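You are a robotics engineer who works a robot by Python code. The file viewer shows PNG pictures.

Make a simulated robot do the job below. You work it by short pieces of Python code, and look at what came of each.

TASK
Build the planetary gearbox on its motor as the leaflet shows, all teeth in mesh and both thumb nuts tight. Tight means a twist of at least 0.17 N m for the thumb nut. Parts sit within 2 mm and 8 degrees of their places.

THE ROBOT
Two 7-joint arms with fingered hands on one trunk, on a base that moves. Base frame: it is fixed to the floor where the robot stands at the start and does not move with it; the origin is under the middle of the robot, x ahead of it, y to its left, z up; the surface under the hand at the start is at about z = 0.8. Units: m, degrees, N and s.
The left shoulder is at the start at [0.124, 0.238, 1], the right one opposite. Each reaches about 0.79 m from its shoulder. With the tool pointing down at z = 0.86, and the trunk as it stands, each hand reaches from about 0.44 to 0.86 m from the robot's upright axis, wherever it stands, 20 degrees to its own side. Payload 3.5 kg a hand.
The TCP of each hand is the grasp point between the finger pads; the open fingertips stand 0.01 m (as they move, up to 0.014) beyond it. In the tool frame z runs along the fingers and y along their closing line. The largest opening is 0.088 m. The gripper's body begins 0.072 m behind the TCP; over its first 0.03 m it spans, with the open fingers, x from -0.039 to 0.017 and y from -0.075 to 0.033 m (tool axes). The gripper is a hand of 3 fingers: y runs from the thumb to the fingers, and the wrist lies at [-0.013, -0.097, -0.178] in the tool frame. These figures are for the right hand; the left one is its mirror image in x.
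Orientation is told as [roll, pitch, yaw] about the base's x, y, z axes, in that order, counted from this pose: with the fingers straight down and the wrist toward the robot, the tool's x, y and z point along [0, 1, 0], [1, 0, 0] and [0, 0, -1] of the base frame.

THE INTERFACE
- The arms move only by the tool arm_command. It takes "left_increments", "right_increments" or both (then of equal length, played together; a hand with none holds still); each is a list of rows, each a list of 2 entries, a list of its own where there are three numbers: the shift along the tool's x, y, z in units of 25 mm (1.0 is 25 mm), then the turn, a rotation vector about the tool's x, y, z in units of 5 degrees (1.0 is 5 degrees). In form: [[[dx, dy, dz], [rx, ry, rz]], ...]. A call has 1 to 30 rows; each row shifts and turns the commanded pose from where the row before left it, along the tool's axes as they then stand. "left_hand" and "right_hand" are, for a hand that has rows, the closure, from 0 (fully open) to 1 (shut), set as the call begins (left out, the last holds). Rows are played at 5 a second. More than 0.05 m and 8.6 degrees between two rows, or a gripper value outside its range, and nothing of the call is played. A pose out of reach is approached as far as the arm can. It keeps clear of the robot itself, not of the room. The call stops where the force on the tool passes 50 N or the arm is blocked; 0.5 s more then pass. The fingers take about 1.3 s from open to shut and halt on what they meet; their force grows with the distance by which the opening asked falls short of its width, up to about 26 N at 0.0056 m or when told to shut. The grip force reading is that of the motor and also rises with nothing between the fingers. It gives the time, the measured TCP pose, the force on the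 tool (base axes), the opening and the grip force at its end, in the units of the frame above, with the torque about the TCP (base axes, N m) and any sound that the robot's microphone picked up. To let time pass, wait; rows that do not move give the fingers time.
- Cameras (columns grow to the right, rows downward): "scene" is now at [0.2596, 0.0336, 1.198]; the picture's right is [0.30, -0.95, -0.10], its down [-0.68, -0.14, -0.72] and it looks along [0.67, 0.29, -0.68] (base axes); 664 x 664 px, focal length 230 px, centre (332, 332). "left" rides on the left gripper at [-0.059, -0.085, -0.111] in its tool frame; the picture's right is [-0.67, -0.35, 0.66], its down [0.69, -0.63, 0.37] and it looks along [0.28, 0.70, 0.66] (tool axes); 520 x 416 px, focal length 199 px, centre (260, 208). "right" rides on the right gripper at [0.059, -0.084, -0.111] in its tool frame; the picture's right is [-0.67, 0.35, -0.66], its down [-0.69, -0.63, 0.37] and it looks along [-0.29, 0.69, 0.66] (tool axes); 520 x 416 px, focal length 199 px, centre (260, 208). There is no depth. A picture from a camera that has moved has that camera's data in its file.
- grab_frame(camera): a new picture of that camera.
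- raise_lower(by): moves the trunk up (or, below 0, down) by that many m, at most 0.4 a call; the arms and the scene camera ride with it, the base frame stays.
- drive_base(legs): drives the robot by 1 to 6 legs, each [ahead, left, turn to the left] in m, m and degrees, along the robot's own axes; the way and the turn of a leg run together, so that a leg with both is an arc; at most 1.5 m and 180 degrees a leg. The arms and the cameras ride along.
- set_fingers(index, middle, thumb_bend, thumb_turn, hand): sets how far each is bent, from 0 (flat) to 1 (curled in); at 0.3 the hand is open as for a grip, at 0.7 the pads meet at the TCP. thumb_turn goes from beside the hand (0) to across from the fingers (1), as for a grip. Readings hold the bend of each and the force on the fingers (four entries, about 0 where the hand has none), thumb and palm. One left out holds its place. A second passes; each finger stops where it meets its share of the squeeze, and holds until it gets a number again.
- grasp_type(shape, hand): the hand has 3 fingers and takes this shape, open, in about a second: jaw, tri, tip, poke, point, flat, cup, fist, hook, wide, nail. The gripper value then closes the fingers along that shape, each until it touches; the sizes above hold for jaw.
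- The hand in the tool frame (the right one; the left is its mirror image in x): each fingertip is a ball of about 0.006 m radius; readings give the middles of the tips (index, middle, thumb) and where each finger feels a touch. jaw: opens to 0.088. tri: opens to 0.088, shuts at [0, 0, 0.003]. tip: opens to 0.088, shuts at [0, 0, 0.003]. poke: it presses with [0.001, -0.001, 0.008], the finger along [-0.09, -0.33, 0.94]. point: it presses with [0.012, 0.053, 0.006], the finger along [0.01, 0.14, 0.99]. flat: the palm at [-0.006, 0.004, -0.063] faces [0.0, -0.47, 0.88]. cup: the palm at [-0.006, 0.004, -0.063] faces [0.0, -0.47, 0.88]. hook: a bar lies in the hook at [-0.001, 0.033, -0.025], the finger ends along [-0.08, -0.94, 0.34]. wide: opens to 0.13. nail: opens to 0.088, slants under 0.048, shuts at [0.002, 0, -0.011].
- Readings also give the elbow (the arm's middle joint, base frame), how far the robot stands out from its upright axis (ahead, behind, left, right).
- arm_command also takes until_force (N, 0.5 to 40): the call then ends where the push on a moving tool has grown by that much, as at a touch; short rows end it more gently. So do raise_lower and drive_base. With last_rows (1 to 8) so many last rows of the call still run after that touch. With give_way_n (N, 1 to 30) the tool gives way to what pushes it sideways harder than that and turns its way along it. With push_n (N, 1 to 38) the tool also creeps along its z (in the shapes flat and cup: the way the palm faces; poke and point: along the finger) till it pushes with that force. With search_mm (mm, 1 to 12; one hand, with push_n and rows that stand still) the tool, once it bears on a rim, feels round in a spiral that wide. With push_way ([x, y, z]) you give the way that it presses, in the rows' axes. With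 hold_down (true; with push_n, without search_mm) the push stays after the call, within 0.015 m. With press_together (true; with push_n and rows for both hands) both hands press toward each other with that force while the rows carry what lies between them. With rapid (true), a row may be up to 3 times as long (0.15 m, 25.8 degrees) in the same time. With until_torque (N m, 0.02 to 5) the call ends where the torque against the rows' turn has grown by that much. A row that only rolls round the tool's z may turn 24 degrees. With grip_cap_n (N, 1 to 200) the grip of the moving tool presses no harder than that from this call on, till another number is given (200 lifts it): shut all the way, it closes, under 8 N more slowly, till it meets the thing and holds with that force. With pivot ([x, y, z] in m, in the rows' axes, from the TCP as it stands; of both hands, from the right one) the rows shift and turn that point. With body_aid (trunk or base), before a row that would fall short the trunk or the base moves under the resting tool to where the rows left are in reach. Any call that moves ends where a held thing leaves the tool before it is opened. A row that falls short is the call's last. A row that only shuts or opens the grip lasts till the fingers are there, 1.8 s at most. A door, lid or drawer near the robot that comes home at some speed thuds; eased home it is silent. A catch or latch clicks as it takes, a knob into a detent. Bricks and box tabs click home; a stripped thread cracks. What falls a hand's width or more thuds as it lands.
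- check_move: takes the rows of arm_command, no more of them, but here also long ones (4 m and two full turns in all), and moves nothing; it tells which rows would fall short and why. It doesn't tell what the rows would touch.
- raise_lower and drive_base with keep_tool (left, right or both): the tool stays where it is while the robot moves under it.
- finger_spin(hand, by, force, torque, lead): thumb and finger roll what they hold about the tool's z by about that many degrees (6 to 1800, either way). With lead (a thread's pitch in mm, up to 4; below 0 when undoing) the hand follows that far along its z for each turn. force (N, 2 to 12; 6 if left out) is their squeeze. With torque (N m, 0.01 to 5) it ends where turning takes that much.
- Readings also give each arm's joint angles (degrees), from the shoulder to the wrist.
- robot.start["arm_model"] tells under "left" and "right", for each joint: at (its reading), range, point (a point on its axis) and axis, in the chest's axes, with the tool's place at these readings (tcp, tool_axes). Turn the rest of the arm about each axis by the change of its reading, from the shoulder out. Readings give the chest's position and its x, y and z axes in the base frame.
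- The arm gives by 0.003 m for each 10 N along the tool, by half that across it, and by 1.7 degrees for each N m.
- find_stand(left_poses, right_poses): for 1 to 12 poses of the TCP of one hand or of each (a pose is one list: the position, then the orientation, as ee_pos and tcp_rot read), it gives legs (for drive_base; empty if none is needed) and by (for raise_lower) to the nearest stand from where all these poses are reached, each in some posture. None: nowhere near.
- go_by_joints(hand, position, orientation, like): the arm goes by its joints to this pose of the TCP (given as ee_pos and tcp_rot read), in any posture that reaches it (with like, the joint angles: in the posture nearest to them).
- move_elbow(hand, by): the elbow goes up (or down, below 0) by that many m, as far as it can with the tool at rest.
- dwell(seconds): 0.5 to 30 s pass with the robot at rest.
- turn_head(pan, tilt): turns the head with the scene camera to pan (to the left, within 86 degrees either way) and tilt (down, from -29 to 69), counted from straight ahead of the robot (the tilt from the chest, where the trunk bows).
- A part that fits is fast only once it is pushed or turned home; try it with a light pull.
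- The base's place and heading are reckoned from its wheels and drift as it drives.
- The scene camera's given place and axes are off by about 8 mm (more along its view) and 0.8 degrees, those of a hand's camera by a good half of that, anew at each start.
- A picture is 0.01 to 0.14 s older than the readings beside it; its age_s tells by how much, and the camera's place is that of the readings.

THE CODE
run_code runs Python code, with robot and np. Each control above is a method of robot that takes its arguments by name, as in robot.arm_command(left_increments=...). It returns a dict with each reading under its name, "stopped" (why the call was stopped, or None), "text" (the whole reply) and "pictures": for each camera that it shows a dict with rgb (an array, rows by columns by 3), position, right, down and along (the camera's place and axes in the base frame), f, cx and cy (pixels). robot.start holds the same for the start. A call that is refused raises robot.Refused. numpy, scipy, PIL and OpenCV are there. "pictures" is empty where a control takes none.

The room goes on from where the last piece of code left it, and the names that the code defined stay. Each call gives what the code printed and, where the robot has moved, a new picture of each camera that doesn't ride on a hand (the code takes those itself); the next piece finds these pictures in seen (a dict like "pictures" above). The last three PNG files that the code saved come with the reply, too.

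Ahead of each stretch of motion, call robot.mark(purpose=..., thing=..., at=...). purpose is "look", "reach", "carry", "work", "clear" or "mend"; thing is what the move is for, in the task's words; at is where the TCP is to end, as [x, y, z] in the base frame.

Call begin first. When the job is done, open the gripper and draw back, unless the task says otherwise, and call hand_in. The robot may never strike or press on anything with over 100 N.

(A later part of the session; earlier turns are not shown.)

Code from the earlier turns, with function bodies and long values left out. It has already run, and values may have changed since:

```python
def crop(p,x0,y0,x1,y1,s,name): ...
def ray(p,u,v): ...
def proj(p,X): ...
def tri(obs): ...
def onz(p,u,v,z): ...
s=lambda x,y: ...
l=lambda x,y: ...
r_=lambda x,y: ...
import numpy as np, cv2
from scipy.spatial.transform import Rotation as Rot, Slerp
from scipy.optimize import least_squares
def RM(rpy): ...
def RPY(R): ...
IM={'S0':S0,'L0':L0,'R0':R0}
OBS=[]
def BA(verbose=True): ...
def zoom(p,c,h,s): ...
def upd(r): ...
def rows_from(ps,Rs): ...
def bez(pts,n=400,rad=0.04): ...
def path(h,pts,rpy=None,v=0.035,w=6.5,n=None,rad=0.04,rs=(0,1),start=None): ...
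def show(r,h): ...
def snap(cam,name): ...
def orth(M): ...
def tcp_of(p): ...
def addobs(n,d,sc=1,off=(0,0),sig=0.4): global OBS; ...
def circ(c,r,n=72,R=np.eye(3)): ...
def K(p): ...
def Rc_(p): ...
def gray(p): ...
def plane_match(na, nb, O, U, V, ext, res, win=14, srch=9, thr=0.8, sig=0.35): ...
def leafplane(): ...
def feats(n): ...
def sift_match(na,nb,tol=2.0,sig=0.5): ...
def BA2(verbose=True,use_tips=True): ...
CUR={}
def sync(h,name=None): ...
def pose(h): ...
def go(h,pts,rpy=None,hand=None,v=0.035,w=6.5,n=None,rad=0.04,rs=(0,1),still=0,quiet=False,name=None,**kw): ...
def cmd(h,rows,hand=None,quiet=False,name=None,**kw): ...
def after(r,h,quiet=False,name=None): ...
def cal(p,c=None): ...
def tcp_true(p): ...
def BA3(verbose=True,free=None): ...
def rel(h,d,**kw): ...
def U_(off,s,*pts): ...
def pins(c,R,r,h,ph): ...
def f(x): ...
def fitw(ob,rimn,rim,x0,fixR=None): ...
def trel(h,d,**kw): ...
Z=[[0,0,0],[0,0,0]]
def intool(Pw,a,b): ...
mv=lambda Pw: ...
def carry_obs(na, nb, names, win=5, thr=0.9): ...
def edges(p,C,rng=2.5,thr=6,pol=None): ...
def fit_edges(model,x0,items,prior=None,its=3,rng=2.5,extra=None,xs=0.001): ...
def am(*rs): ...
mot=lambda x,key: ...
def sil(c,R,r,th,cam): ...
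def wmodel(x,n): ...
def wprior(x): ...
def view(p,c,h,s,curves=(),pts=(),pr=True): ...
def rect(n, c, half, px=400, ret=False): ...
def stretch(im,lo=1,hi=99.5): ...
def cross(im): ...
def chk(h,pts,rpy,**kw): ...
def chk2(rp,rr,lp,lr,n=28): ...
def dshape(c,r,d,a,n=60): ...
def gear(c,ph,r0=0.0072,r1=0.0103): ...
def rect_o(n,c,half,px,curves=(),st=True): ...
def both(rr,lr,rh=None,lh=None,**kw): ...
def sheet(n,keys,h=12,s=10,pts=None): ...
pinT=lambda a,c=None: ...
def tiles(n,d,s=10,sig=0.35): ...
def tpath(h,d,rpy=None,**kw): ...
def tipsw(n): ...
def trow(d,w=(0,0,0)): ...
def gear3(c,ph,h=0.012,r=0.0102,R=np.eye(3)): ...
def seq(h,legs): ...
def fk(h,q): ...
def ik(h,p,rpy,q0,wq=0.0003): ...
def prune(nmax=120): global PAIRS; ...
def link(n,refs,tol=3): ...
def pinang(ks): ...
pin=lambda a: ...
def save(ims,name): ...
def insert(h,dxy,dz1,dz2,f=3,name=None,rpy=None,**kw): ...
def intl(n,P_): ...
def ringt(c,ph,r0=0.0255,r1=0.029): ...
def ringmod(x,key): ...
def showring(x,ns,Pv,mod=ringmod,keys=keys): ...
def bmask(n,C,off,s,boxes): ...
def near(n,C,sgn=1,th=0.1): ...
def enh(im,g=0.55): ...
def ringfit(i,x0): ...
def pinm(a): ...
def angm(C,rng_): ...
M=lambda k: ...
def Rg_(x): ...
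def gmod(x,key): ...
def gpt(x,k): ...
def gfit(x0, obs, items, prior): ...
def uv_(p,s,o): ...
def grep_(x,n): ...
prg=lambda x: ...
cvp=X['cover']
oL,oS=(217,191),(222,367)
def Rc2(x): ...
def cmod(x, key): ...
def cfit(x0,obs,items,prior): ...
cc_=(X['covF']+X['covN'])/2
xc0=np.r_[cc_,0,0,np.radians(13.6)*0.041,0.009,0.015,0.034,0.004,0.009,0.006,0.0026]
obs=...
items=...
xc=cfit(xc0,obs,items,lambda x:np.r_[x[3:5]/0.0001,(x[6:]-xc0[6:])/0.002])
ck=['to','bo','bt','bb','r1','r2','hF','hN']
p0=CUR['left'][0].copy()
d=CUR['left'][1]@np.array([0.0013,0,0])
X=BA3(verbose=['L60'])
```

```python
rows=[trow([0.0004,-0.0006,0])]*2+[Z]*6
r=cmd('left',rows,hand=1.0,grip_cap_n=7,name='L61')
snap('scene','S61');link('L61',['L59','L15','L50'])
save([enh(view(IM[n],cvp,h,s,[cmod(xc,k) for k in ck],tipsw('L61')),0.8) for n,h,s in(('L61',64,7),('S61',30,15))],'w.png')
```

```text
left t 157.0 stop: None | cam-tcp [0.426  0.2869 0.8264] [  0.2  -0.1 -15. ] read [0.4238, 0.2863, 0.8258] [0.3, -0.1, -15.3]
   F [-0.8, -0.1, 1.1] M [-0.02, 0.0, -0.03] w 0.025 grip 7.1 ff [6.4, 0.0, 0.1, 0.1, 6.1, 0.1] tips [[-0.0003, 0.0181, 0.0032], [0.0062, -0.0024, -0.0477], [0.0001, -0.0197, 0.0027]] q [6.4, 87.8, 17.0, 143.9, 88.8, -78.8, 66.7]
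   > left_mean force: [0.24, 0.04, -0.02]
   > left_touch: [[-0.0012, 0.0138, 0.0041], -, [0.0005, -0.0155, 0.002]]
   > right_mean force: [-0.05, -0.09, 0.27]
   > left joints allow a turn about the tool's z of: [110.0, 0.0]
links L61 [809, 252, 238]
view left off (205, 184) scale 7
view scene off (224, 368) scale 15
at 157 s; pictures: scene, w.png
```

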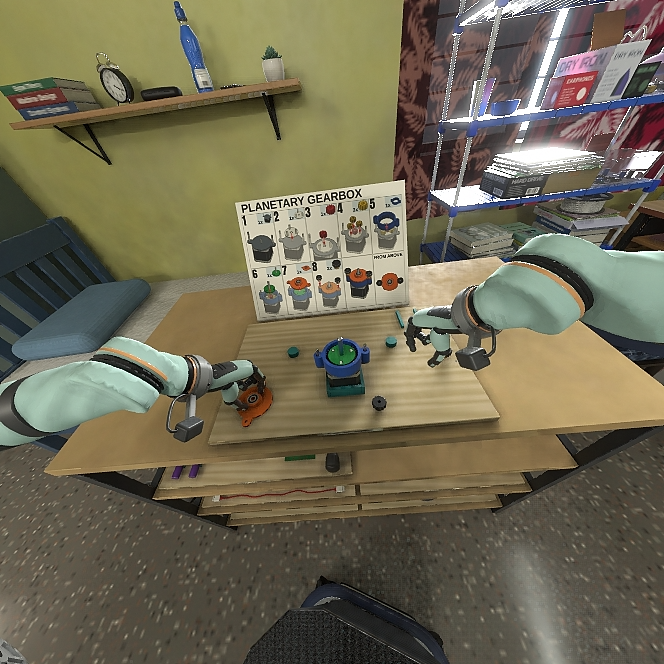

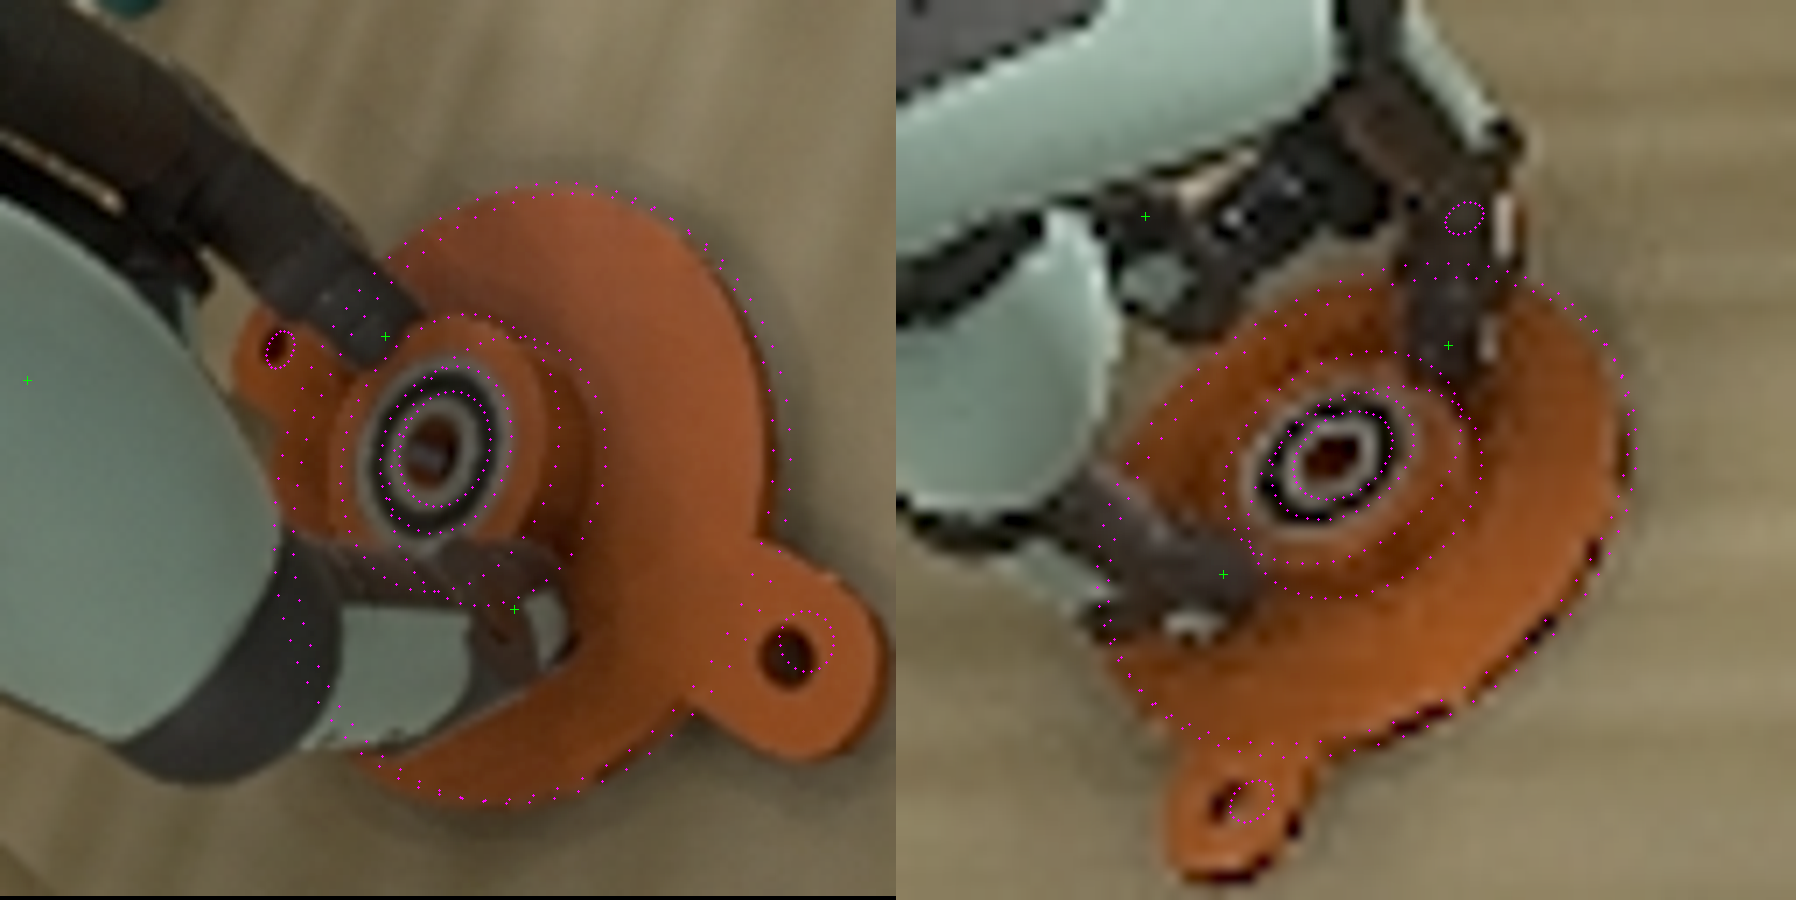

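```python
robot.mark(purpose="carry",thing="orange cover",at=[0.514,0.133,0.95])
r=rel('left',[0.002,0,0.014],n=4,name='L62')
snap('scene','S62')
a=view(IM['L61'],(275,252),64,7);b=view(IM['L62'],(275,252),64,7)
save([enh(a,0.8),enh(b,0.8)],'w.png')
p0=CUR['left'][0].copy()
pts=[np.array([0.445,0.255,0.955]),np.array([0.508,0.145,0.968]),np.array([0.514,0.133,0.952])]
print(chk('left',pts+[np.array([0.514,0.133,0.908])],[0,0,-97],rs=(0.1,0.7)))
```

```text
left t 158.1 stop: None | cam-tcp [0.428  0.2861 0.8379] [  0.2  -0.  -15.2] read [0.4272, 0.2867, 0.8398] [0.3, -0.1, -15.3]
   F [0.6, 0.1, -0.2] M [-0.01, -0.02, -0.01] w 0.0251 grip 7.4 ff [6.1, 0.0, 0.0, 0.0, 6.1, 0.0] tips [[-0.0009, 0.0174, 0.0044], [0.0079, -0.0025, -0.0493], [0.0001, -0.0197, 0.0027]] q [7.1, 89.5, 19.1, 143.3, 92.1, -79.3, 66.7]
   > left_touch: [[-0.0008, 0.0132, 0.0033], -, [-0.0002, -0.0157, 0.0022]]
   > left joints allow a turn about the tool's z of: [110.0, -10.0]
view left off (211, 188) scale 7
view left off (211, 188) scale 7
every row is in reach
at 158 s; pictures: scene, w.png
```

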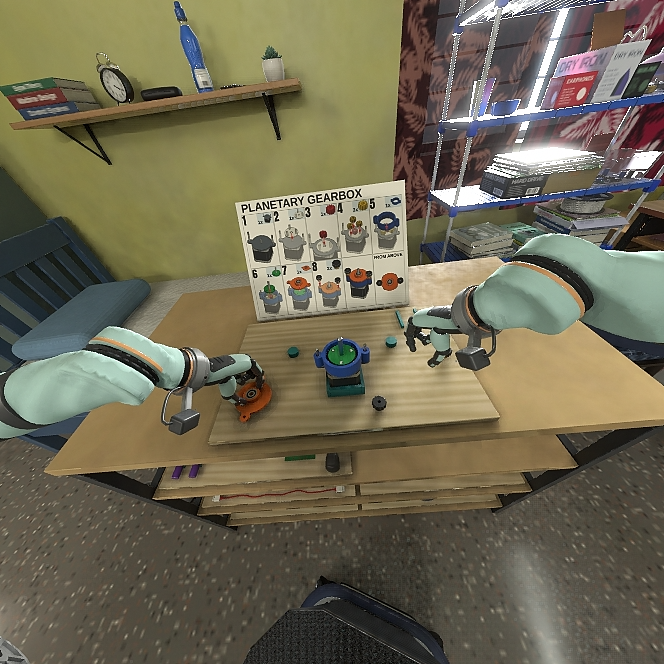

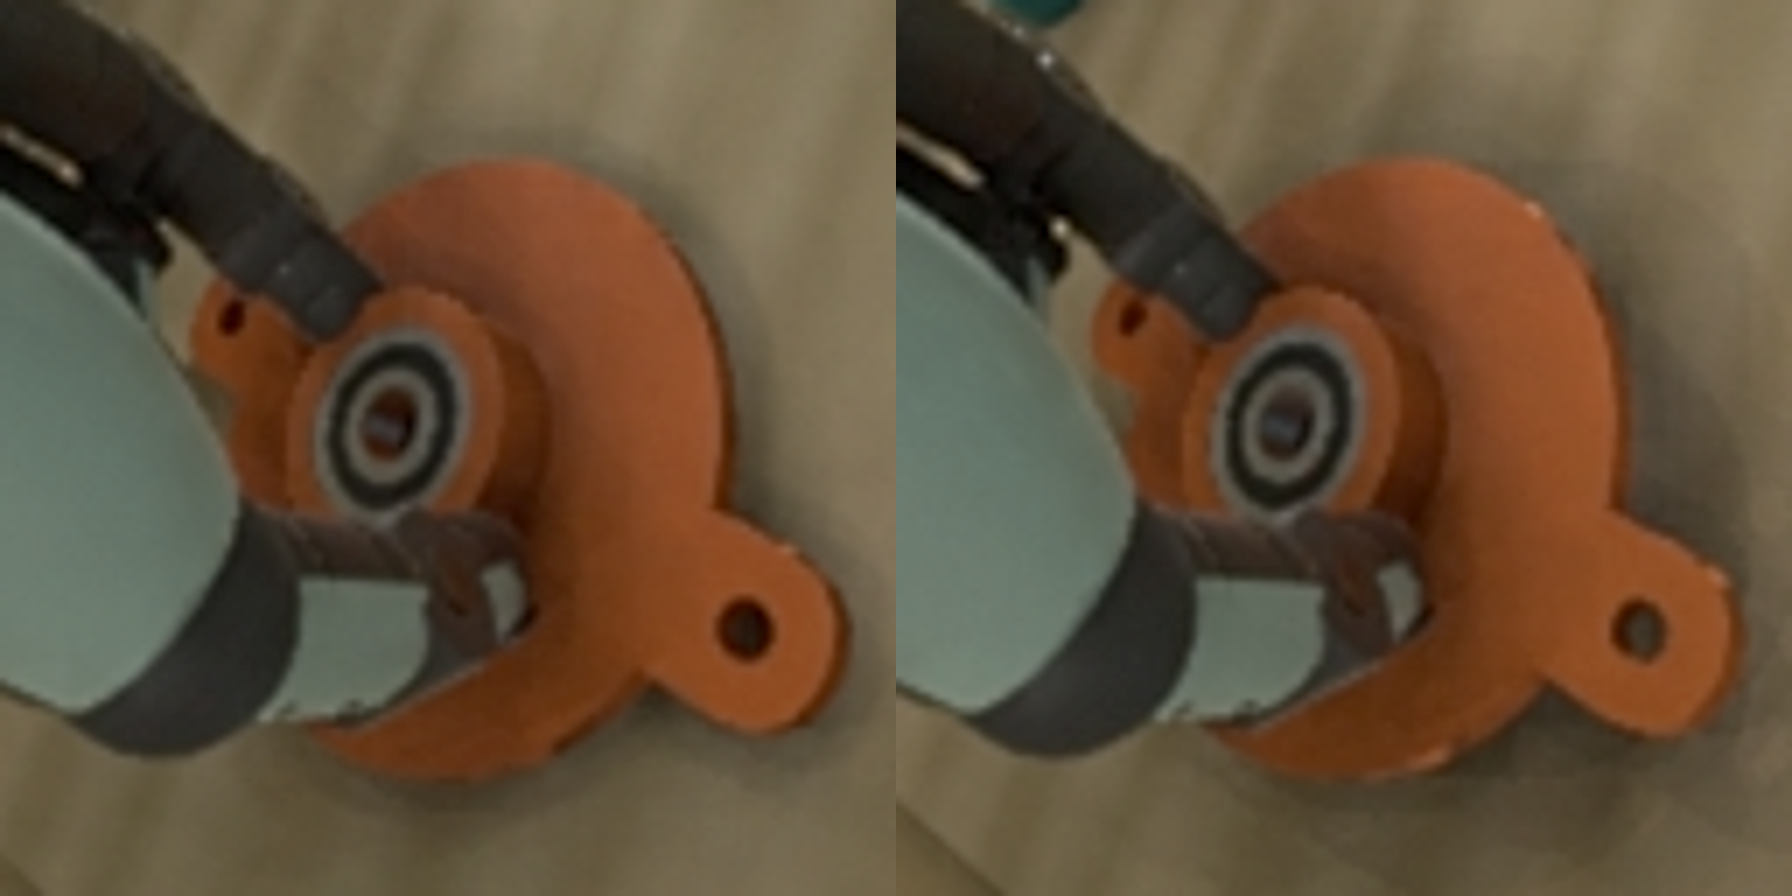

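```python
oL=(211,188)
obs=[('L62','r1',uv_((1286-896,423),7,oL),.3),('L62','hF',uv_((1132-896,317),7,oL),.4),('L62','hN',uv_((1640-896,631),7,oL),.3)]
x0=xc.copy();x0[:3]=CUR['left'][0]+CUR['left'][1]@np.array([0,-0.001,0.0092])
prc=lambda x:np.r_[(x[6:]-xc[6:])/0.00005]
items=[('L62','to',lambda C:angm(C,[(-70,-25),(-140,-90)])),('L62','bt',lambda C:angm(C,[(-140,-50)])),('L62','r1',None),('L62','r2',None),('L62','hN',None)]
x2=cfit(x0,obs,items,lambda x:np.r_[prc(x),x[3:5]/0.001])
ct=intl('L62',x2[:3]);rel_yaw=np.degrees(x2[5]/0.041)-RPY(tcp_true(IM['L62'])[1])[2]
print(ct,np.degrees(x2[3:5]/0.03),rel_yaw)
yw=-69.1-rel_yaw;Rw=RM([0,0,yw]);tgt=np.r_[(np.array([0.5137,0.1326,0])-Rw@ct)[:2],0.950];print(yw,tgt)
pts=[np.array([0.445,0.255,0.955]),np.r_[tgt[:2]+[-0.005,0.01],0.966],tgt]
c=chk('left',pts,[0,0,yw],rs=(0.1,0.8));print(c)
if c.startswith('every') and abs(yw+97)<4 and np.linalg.norm(ct[:2])<0.003:
    robot.mark(purpose="carry",thing="orange cover",at=tgt.tolist())
    r=go('left',pts,[0,0,yw],v=0.024,w=6.5,rs=(0.1,0.8),name='L63')
    sync('right','R63');snap('scene','S63')
    link('L63',['L23','L38','L56','L58','L40']);link('R63',['R20','R29']);link('S63',['S40','S45'])
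    Pv=np.array([0.5141,0.133,0.925])
    save([enh(view(IM['L63'],Pv,75,6),0.8),enh(view(IM['R63'],Pv-[0,0,0.015],75,6),0.8)],'a.png');save([enh(view(IM['S63'],Pv,40,18),0.8)],'b.png')
```

```text
L62 to n 19 med -0.01 mad 0.11
   L62 bt n 12 med 0.09 mad 0.09
   L62 r1 n 36 med 0.01 mad 0.1
   L62 r2 n 36 med -0.0 mad 0.1
   L62 hN n 20 med -0.05 mad 0.1
res [ 0.1  0.5  0.5  0.4 -0.3 -0.1]
[-0.0006 -0.0009  0.009 ] [-0.3191  1.1376] 26.78833523696162
-95.88833523696161 [0.5142 0.1317 0.95  ]
every row is in reach
left t 163.1 stop: None | cam-tcp [0.5132 0.1328 0.9527] [  0.1  -0.2 -95.8] read [0.5142, 0.1327, 0.9531] [0.2, 0.0, -95.8]
   F [-0.3, -0.4, -0.9] M [0.0, 0.04, 0.0] w 0.0251 grip 7.0 ff [6.8, 0.1, 0.0, 0.0, 6.8, 0.1] tips [[-0.0002, 0.0169, 0.0034], [0.0079, -0.0025, -0.0493], [0.0001, -0.0197, 0.0027]] q [85.8, 60.5, -32.5, 100.5, 146.7, -108.3, 1.1]
   > left_touch: [[-0.0006, 0.0137, 0.0025], -, [0.0011, -0.0159, 0.0014]]
   > left joints allow a turn about the tool's z of: [20.0, -180.0]
links L63 [184, 56, 134, 185, 25]
links R63 [397, 176]
links S63 [0, 6]
view left off (211, 182) scale 6
view right off (130, -19) scale 6
view scene off (300, 301) scale 18
at 163 s; pictures: scene, a.png, b.png
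```

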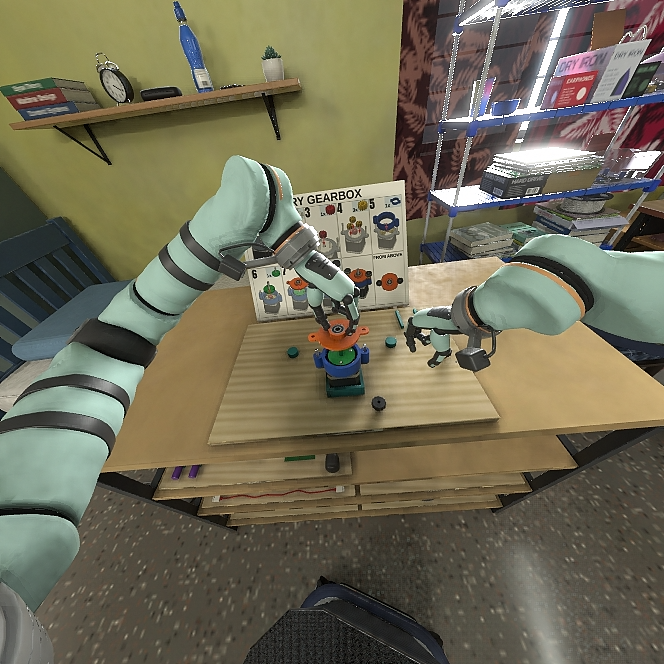

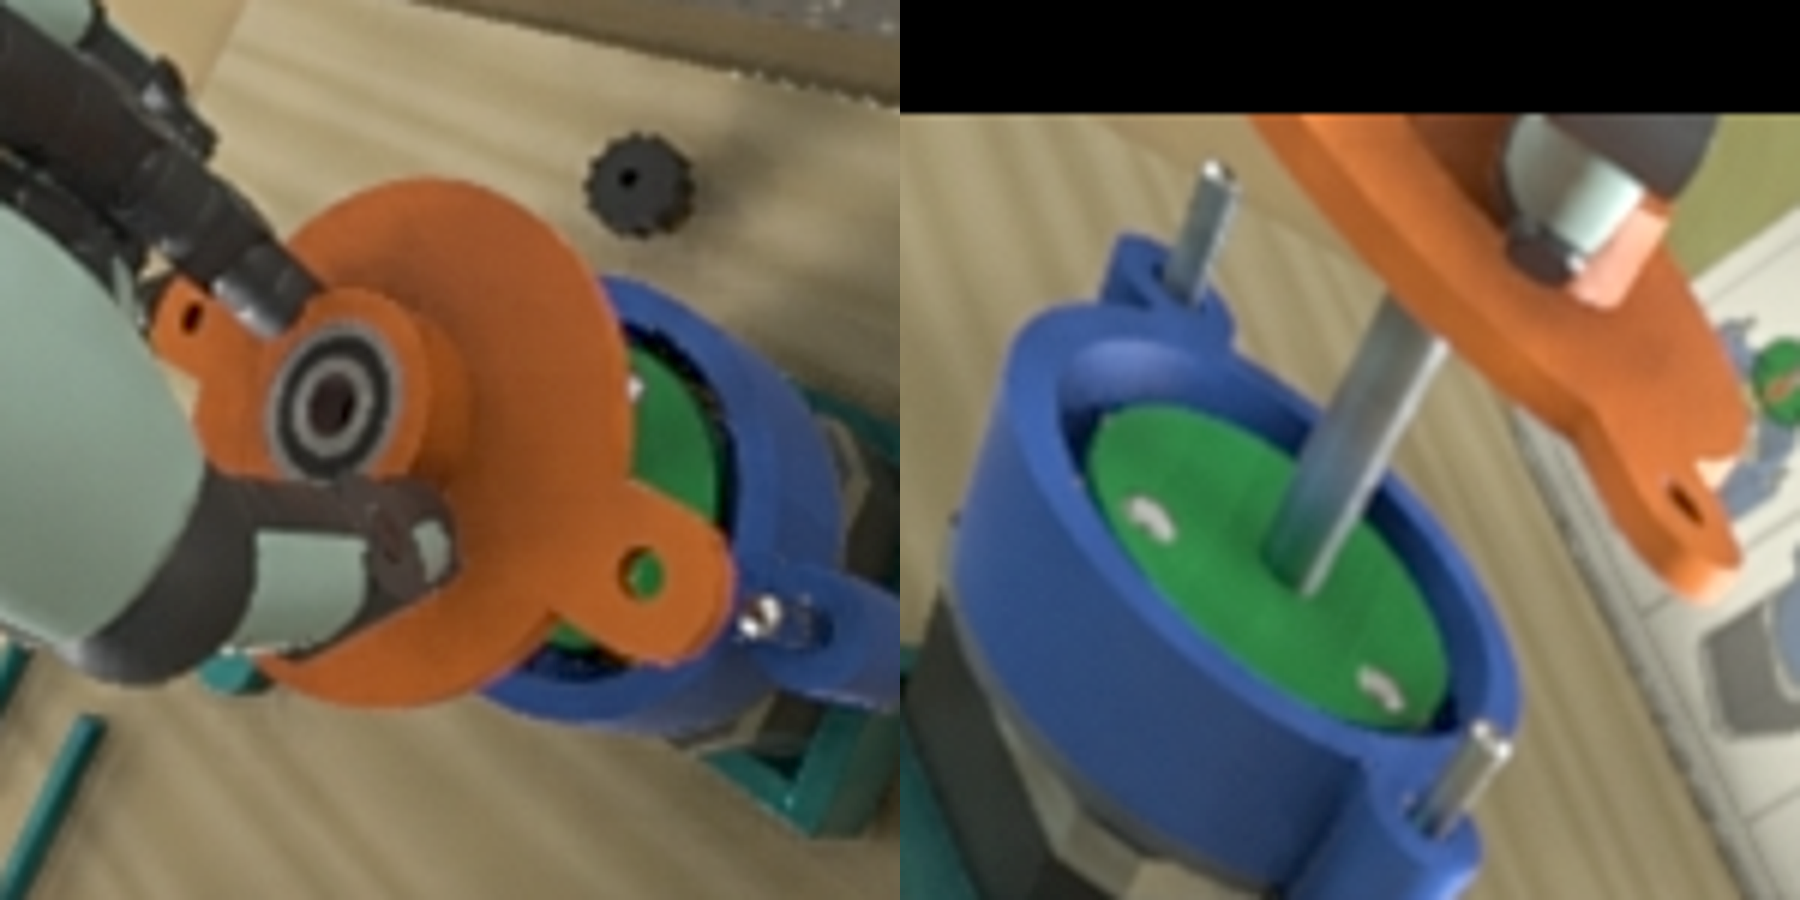

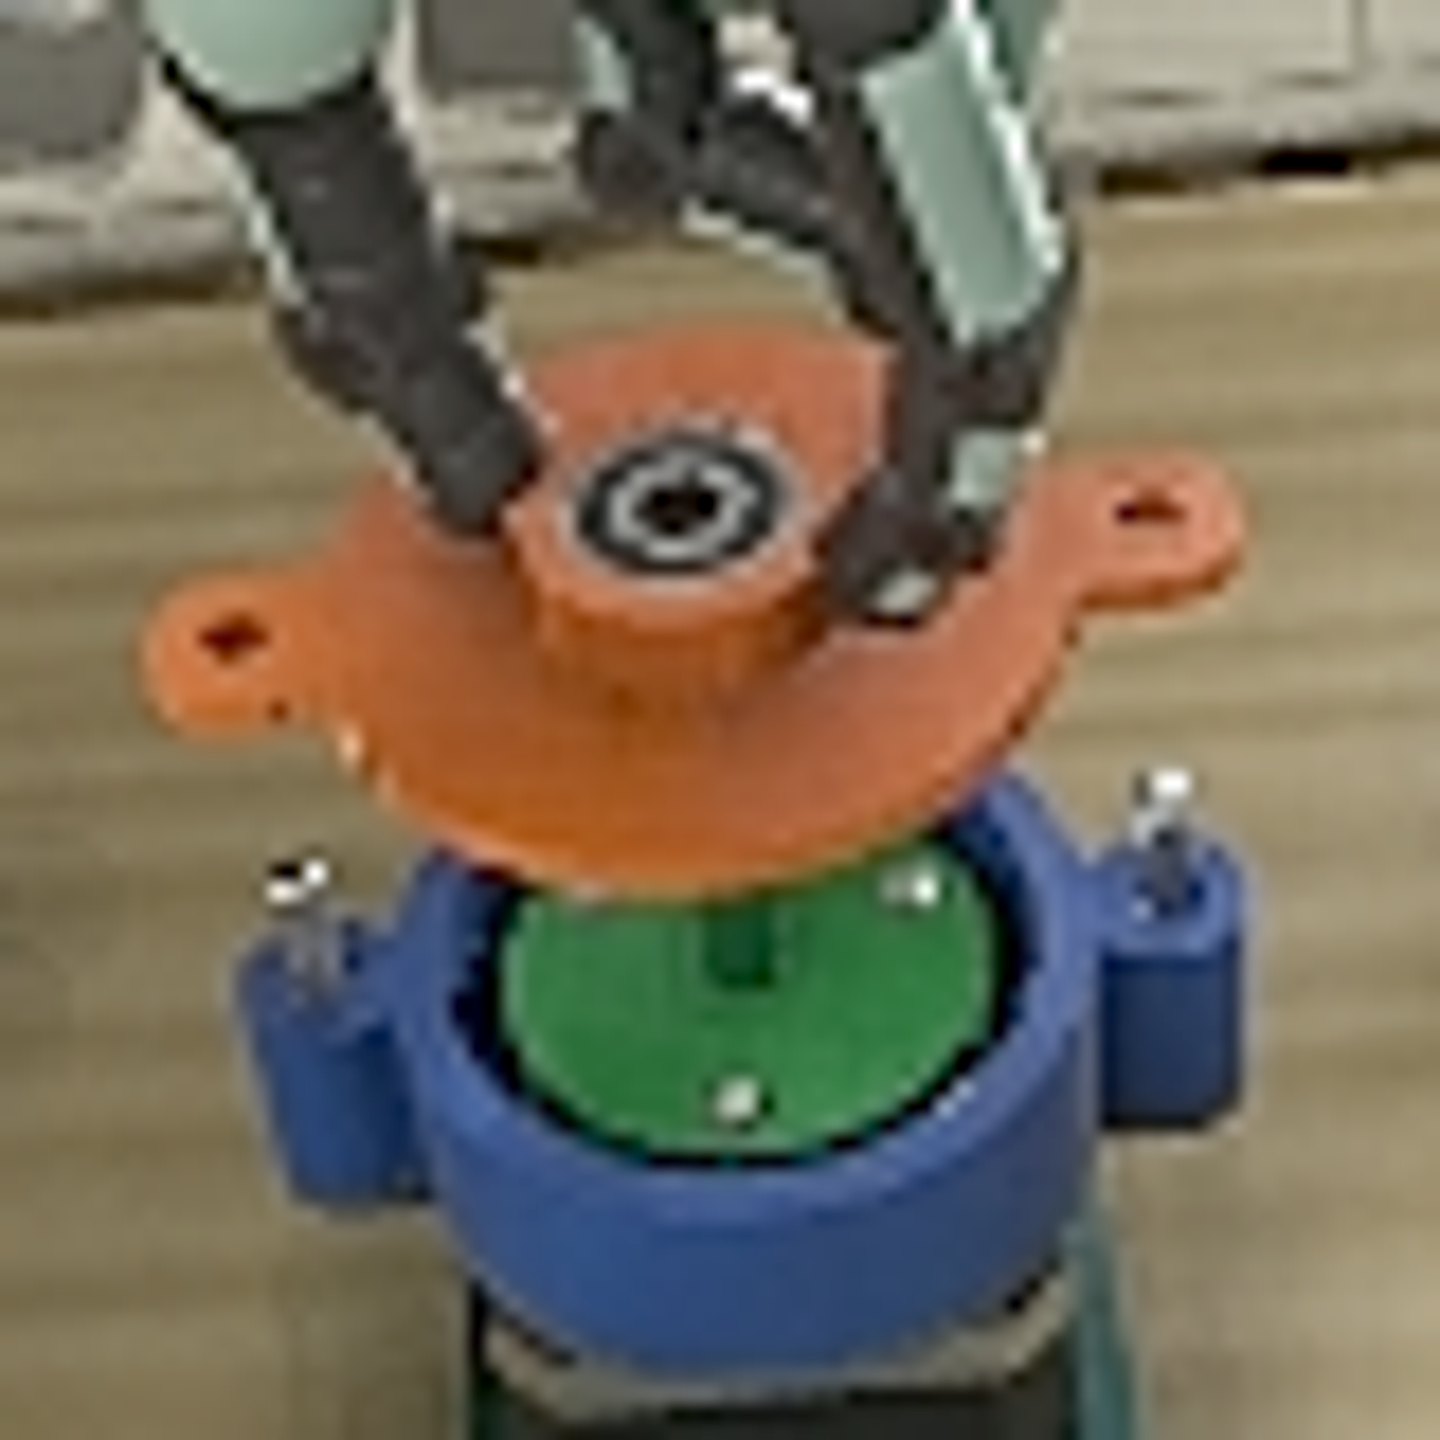

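```python
oL,oR,oS=(211,182),(130,-19),(300,301)
addobs('L63',{'sL':(757,616),'nut2':(628,177)},6,oL,0.45)
addobs('R63',{'sL':(1222-900,174),'sR':(1492-900,737),'v3':(1151-900,519),'v2':(1382-900,690)},6,oR,0.4)
addobs('S63',{'sL':(298,878),'sR':(1163,790),'v3':(737,1100),'v2':(912,887)},18,oS,0.5)
link('S63',['S52','S54','S58','S48'])
X=BA3(verbose=['L63','R63','S63'])
obs=[('L63','r1',uv_((333,405),6,oL),.3),('L63','hF',uv_((193,317),6,oL),.4),('L63','hN',uv_((641,572),6,oL),.3),
('R63','hF',uv_((1685-900,503),6,oR),.35),('S63','r1',uv_((681,503),18,oS),.4),('S63','hF',uv_((1148,510),18,oS),.4),('S63','hN',uv_((233,636),18,oS),.4)]
x0=xc.copy();x0[:3]=[0.5137,0.1326,0.944];x0[5]=np.radians(-69.1)*0.041
prc=lambda x:(x[6:]-xc[6:])/np.array([.0003,.00005,.00005,.001,.00005,.00005,.00005])
items=[('L63','to',lambda C:angm(C,[(-150,-110),(-215,-175),(40,70)])),('L63','bt',lambda C:angm(C,[(-220,-130)])),('L63','r1',None),('L63','r2',None),('L63','hN',None),
('R63','bo',lambda C:angm(C,[(-135,-92)])),('R63','to',lambda C:angm(C,[(-45,0)])),('S63','bo',lambda C:near('S63',C,1,0.6)),('S63','r1',None)]
x3=cfit(x0,obs,items,prc)
print(np.round(x3,4),'tilt',np.degrees(x3[3:5]/0.03),'yaw',np.degrees(x3[5]/0.041),'studs',np.degrees(np.arctan2(*(X['sR']-X['sL'])[[1,0]])))
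zc=Rc2(x3)[:,2]
print('bore',np.round((x3[:3]-zc*x3[9]-X['oT'])*1000,1),'F',np.round((cmod(x3,'hF').mean(0)-X['sR'])*1000,1),'N',np.round((cmod(x3,'hN').mean(0)-X['sL'])*1000,1))
save([enh(view(IM[n],x3[:3]-[0,0,dz],h,s,[cmod(x3,k) for k in ck]),0.8) for n,h,s,dz in(('L63',64,7,0),('R63',64,7,0.02))],'w.png')
```

```text
links S63 [77, 64, 7, 1]
scene [ 2.7 -2.4  4.1] [ 0.17 -0.78 -0.4 ] sd [0.6 0.8 0.8] [0.07 0.07 0.06]
left [-1.5 -0.6 -0.8] [ 0.51  0.42 -0.26] sd [0.6 0.4 0.6] [0.05 0.04 0.05]
right [4.1 0.4 4.5] [ 0.15 -0.25  0.42] sd [0.6 0.4 0.6] [0.05 0.05 0.05]
dz -0.0001 named rms 0.3546542630512652 pairs 17516 0.2070628692916119 tips [-0.2 -0.4  0.3  0.  -0.1 -0.2  0.1  0.7  0.2  0.2 -0.6 -0.8 -0.5  0.8  0.4  0.  -1.  -0.4 -0.6 -1.7]
  L63 [ 0.8 -0.  -0.1] [ 0.06  0.   -0.03] [0.5139 0.1329 0.9525]
  R63 [ 0.2 -0.1  0.2] [-0.02  0.12  0.05] [0.5547 0.0005 0.8792]
  S63 [0.  0.2 0.2] [ 0.01  0.08 -0.02] 
   L63 to n 18 med -0.1 mad 0.1
   L63 bt n 12 med 0.0 mad 0.3
   L63 r1 n 36 med -0.0 mad 0.1
   L63 r2 n 36 med -0.05 mad 0.1
   L63 hN n 20 med -0.02 mad 0.11
   R63 bo n 9 med 0.12 mad 0.33
   R63 to n 7 med -0.09 mad 0.11
   S63 bo n 17 med -0.29 mad 0.29
   S63 r1 n 35 med 0.2 mad 0.3
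res [-0.6  0.3 -0.4  0.6 -0.2  0.8 -1.4 -1.8  0.7  0.5  1.   0.4  1.   0.4]
[ 0.5146  0.1334  0.9427 -0.0003 -0.0003 -0.0483  0.0085  0.0149  0.0339  0.0038  0.009   0.0062  0.0026] tilt [-0.513  -0.6068] yaw -67.43158880532349 studs -69.04074031337119
bore [1.3 0.8 8.6] F [ 1.4  1.  32.8] N [-0.7  0.1 32. ]
view left off (209, 188) scale 7
view right off (150, -24) scale 7
at 163 s; pictures: w.png
```

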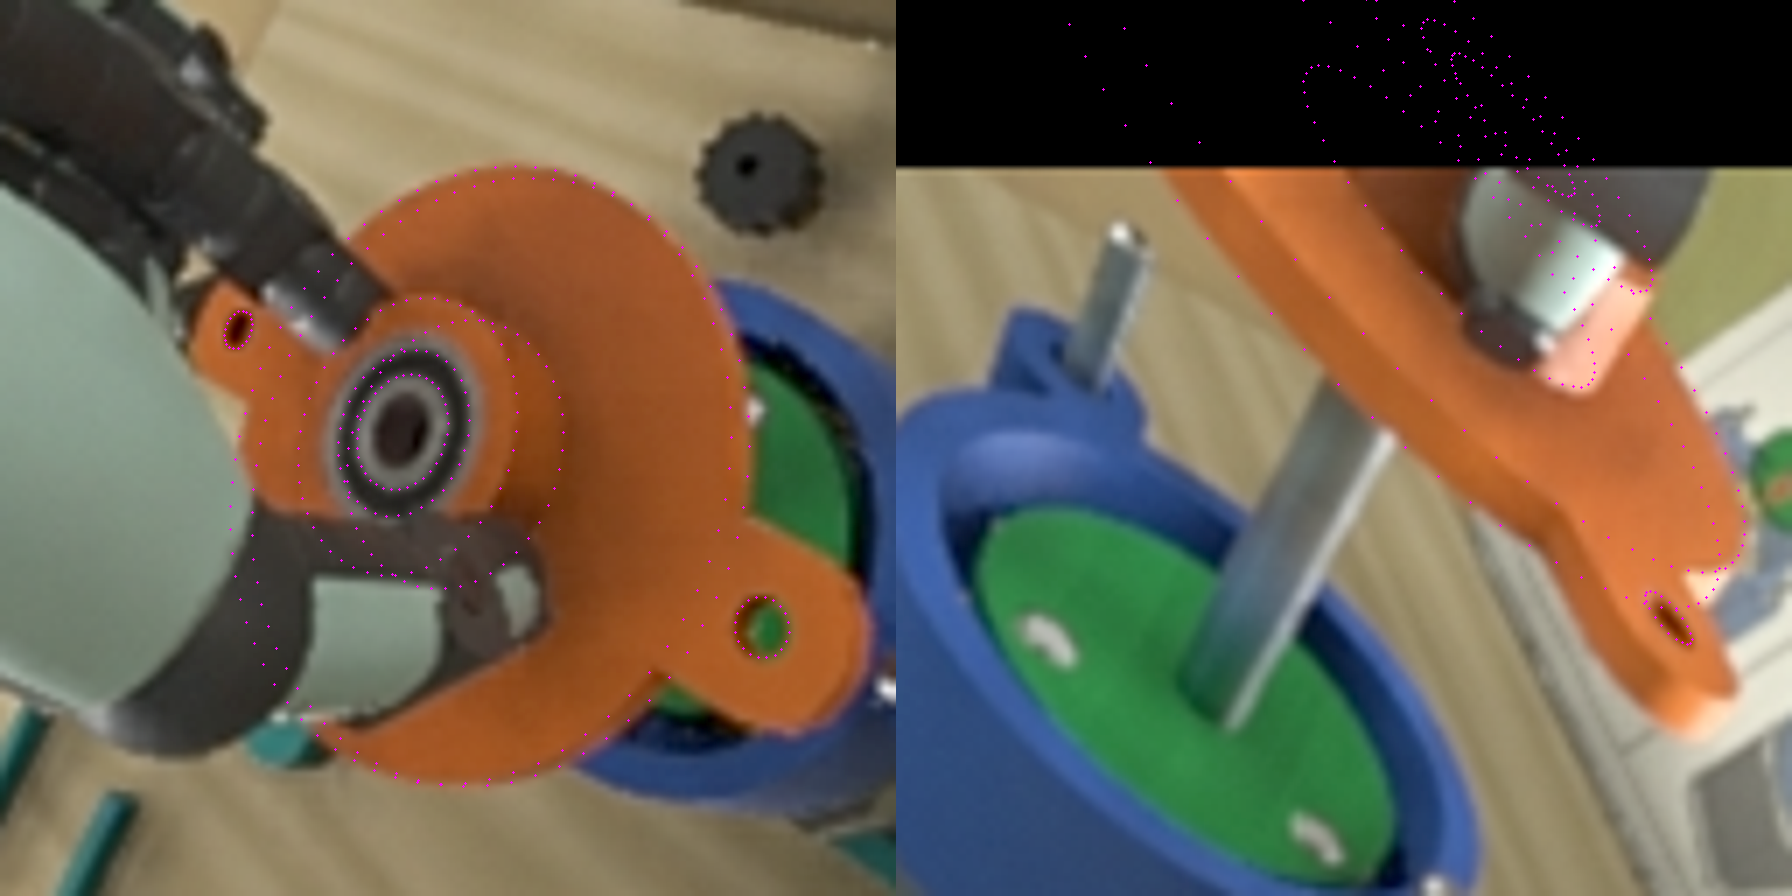

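```python
p0=CUR['left'][0].copy();rp=np.array(RPY(CUR['left'][1]))+[0.3,0.4,-1.6];print(rp)
print(chk('left',[p0+[-0.001,-0.0007,-0.045]],list(rp),n=12))
robot.mark(purpose="carry",thing="orange cover",at=(p0+[-0.0009,-0.0007,-0.043]).tolist())
r=insert('left',(-0.0009,-0.0007),0.006,0.0185,f=2.5,name='L64',rpy=list(rp))
sync('right','R64');snap('scene','S64');print(CUR['left'][0]-p0)
link('L64',['L23','L58','L63']);link('R64',['R20','R29']);link('S64',['S52','S54','S58'])
Pv=np.array([0.5141,0.133,0.915])
save([enh(view(IM['L64'],Pv,75,6),0.8),enh(view(IM['R64'],Pv-[0,0,0.005],75,6),0.8)],'a.png');save([enh(view(IM['S64'],Pv,35,18),0.8)],'b.png')
```

```text
[  0.4388   0.2207 -97.4221]
every row is in reach
left t 164.9 stop: stopped in row 7 (left hand): the held thing left the tool; the commanded pose is now the measured one | cam-tcp [0.5126 0.1322 0.9386] [  0.4   0.5 -97.1] read [0.5134, 0.1312, 0.9394] [0.3, 0.4, -97.3]
   F [0.4, 0.1, 0.3] M [0.03, 0.02, 0.0] w 0.0074 grip 0.1 ff [0.1, 0.0, 0.0, 0.0, 0.0, 0.0] tips [[0.0007, 0.0102, 0.004], [0.0075, -0.0026, -0.04], [-0.0004, -0.0122, 0.0017]] q [84.4, 60.0, -32.7, 101.2, 145.6, -108.2, -0.4]
   > left joints allow a turn about the tool's z of: [20.0, -180.0]
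   > stopped in row 7 (left hand): the held thing left the tool; the commanded pose is now the measured one
[-0.0005 -0.0006 -0.0141]
links L64 [165, 147, 478]
links R64 [402, 186]
links S64 [79, 59, 2]
view left off (208, 182) scale 6
view right off (130, -19) scale 6
view scene off (305, 310) scale 18
at 165 s; pictures: scene, a.png, b.png
```

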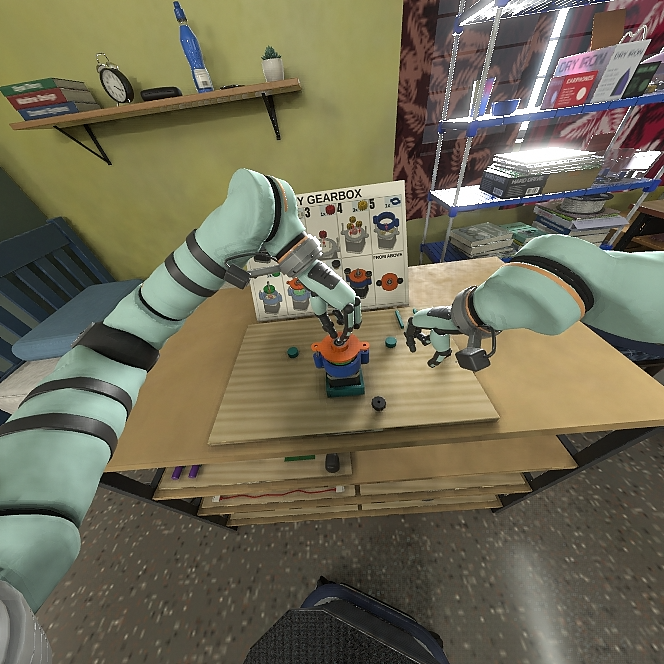

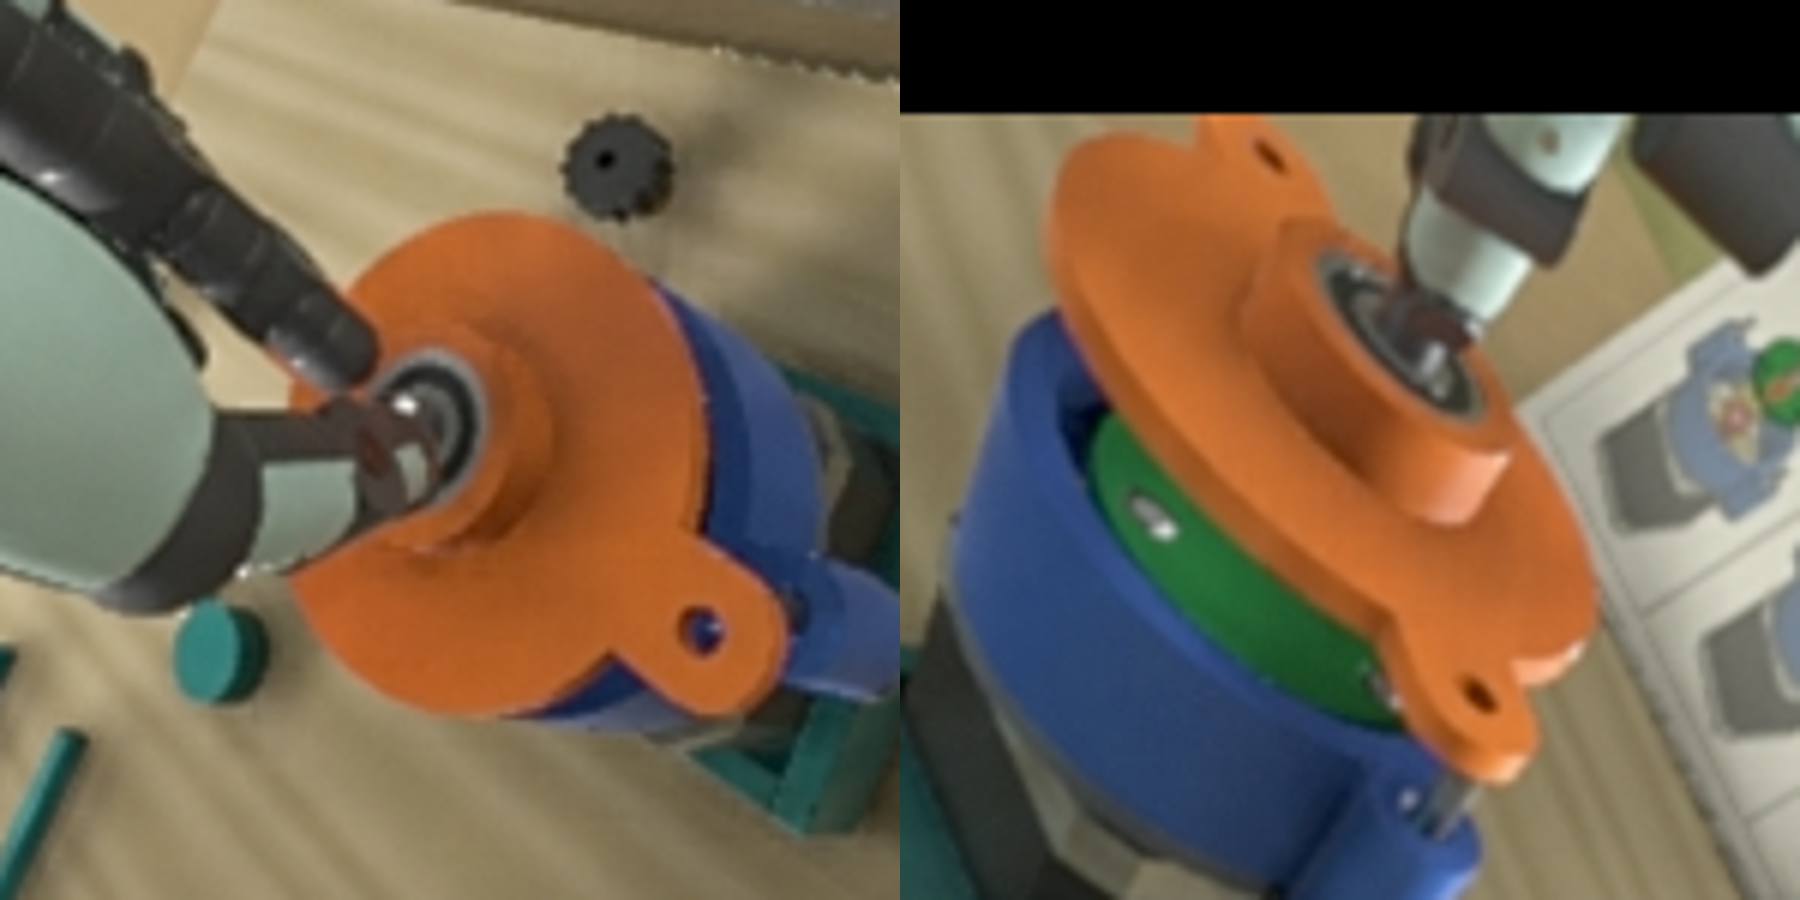

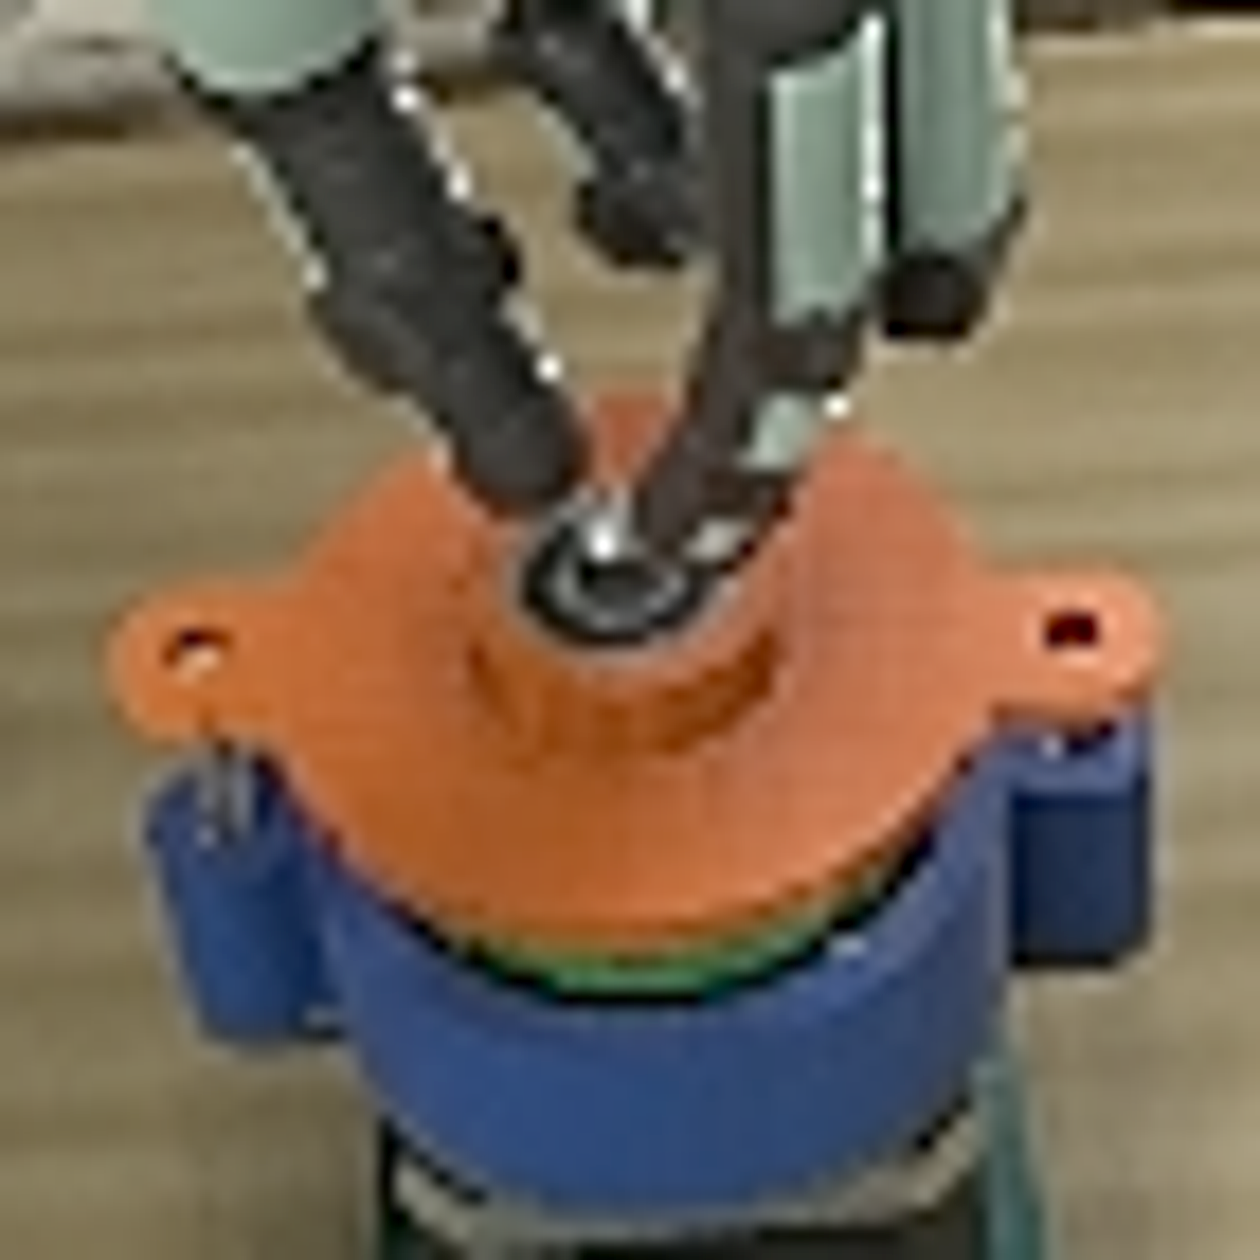

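```python
oL,oR,oS=(208,182),(130,-19),(305,310)
addobs('L64',{'nut2':(606,159)},6,oL,0.45)
X=BA3(verbose=['L64','R64','S64'])
obs=[('L64','hN',uv_((701,630),6,oL),.3),('R64','hF',uv_((1479-900,693),6,oR),.35),('R64','hN',uv_((1270-900,157),6,oR),.35),('R64','r1',uv_((1400-900,338),6,oR),.7),
('S64','r1',uv_((615,572),18,oS),.6),('S64','hF',uv_((1072,630),18,oS),.4),('S64','hN',uv_((197,648),18,oS),.4)]
x0=x3.copy();x0[:3]=[0.5137,0.1326,0.9145];x0[5]=np.radians(-74)*0.041
xc[9]=0.0038
items=[('L64','to',lambda C:angm(C,[(-150,-110),(-215,-175),(30,70)])),('L64','hN',None),
('R64','bo',lambda C:angm(C,[(-190,-100)])),('R64','to',lambda C:angm(C,[(-50,0),(140,170)])),('R64','hF',None),('R64','bb',lambda C:near('R64',C,1,0.4)),('S64','bo',lambda C:near('S64',C,1,0.6))]
x4c=cfit(x0,obs,items,prc)
def crep(x):
    print(np.round(x[:3],4),'tilt',np.degrees(x[3:5]/0.03),'yaw',np.degrees(x[5]/0.041),'studs',np.degrees(np.arctan2(*(X['sR']-X['sL'])[[1,0]])))
    zc=Rc2(x)[:,2]
    print('boss',np.round((x[:3]+zc*x[6]-X['oT'])*1000,1),'F',np.round((cmod(x,'hF').mean(0)-zc*x[9]-X['sR'])*1000,1),'N',np.round((cmod(x,'hN').mean(0)-zc*x[9]-X['sL'])*1000,1))
crep(x4c);print(intl('L64',x4c[:3]),intl('L64',X['oT']))
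save([enh(view(IM[n],x4c[:3]-[0,0,dz],h,s,[cmod(x4c,k) for k in ck],[X['oT']]),0.8) for n,h,s,dz in(('L64',64,7,0),('R64',64,7,0.0))],'w.png')
```

```text
scene [ 2.7 -2.4  4.1] [ 0.17 -0.78 -0.4 ] sd [0.6 0.8 0.8] [0.07 0.07 0.06]
left [-1.5 -0.6 -0.8] [ 0.51  0.42 -0.26] sd [0.6 0.4 0.6] [0.05 0.04 0.05]
right [4.1 0.4 4.5] [ 0.15 -0.25  0.42] sd [0.6 0.4 0.6] [0.05 0.05 0.05]
dz -0.0001 named rms 0.3546571324853386 pairs 18256 0.20671409365043847 tips [-0.2 -0.4  0.3  0.  -0.1 -0.2  0.2  0.7  0.2  0.2 -0.6 -0.8 -0.5  0.8  0.4  0.  -1.  -0.4 -0.6 -1.7]
  L64 [0.8 0.3 0.6] [-0.04  0.04 -0.1 ] [0.5132 0.1323 0.9392]
  R64 [-0.   0.  -0.1] [-0.02  0.08  0.01] [0.5545 0.0006 0.879 ]
  S64 [ 0.4 -0.1 -0.1] [ 0.04  0.05 -0.01] 
   L64 to n 19 med -0.1 mad 0.18
   L64 hN n 18 med -0.1 mad 0.12
   R64 bo n 18 med 0.01 mad 0.09
   R64 to n 16 med 0.04 mad 0.26
   R64 hF n 18 med 0.16 mad 0.16
   R64 bb n 15 med -0.02 mad 0.02
   S64 bo n 14 med -0.1 mad 0.45
res [-0.5  0.5 -0.2  0.7  0.2 -0.3  1.1  1.   0.8  0.4  0.6  0.1  0.5  0.1]
[0.5137 0.1331 0.9148] tilt [-0.1052 -0.1733] yaw -75.96030545257001 studs -69.03689557574187
boss [ 0.3  0.5 -7. ] F [-5.3 -1.3  0.1] N [4.2 1.7 0. ]
[ 0.0003 -0.0006  0.0245] [ 0.0001 -0.0002  0.0089]
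view left off (220, 192) scale 7
view right off (144, -15) scale 7
at 165 s; pictures: w.png
```

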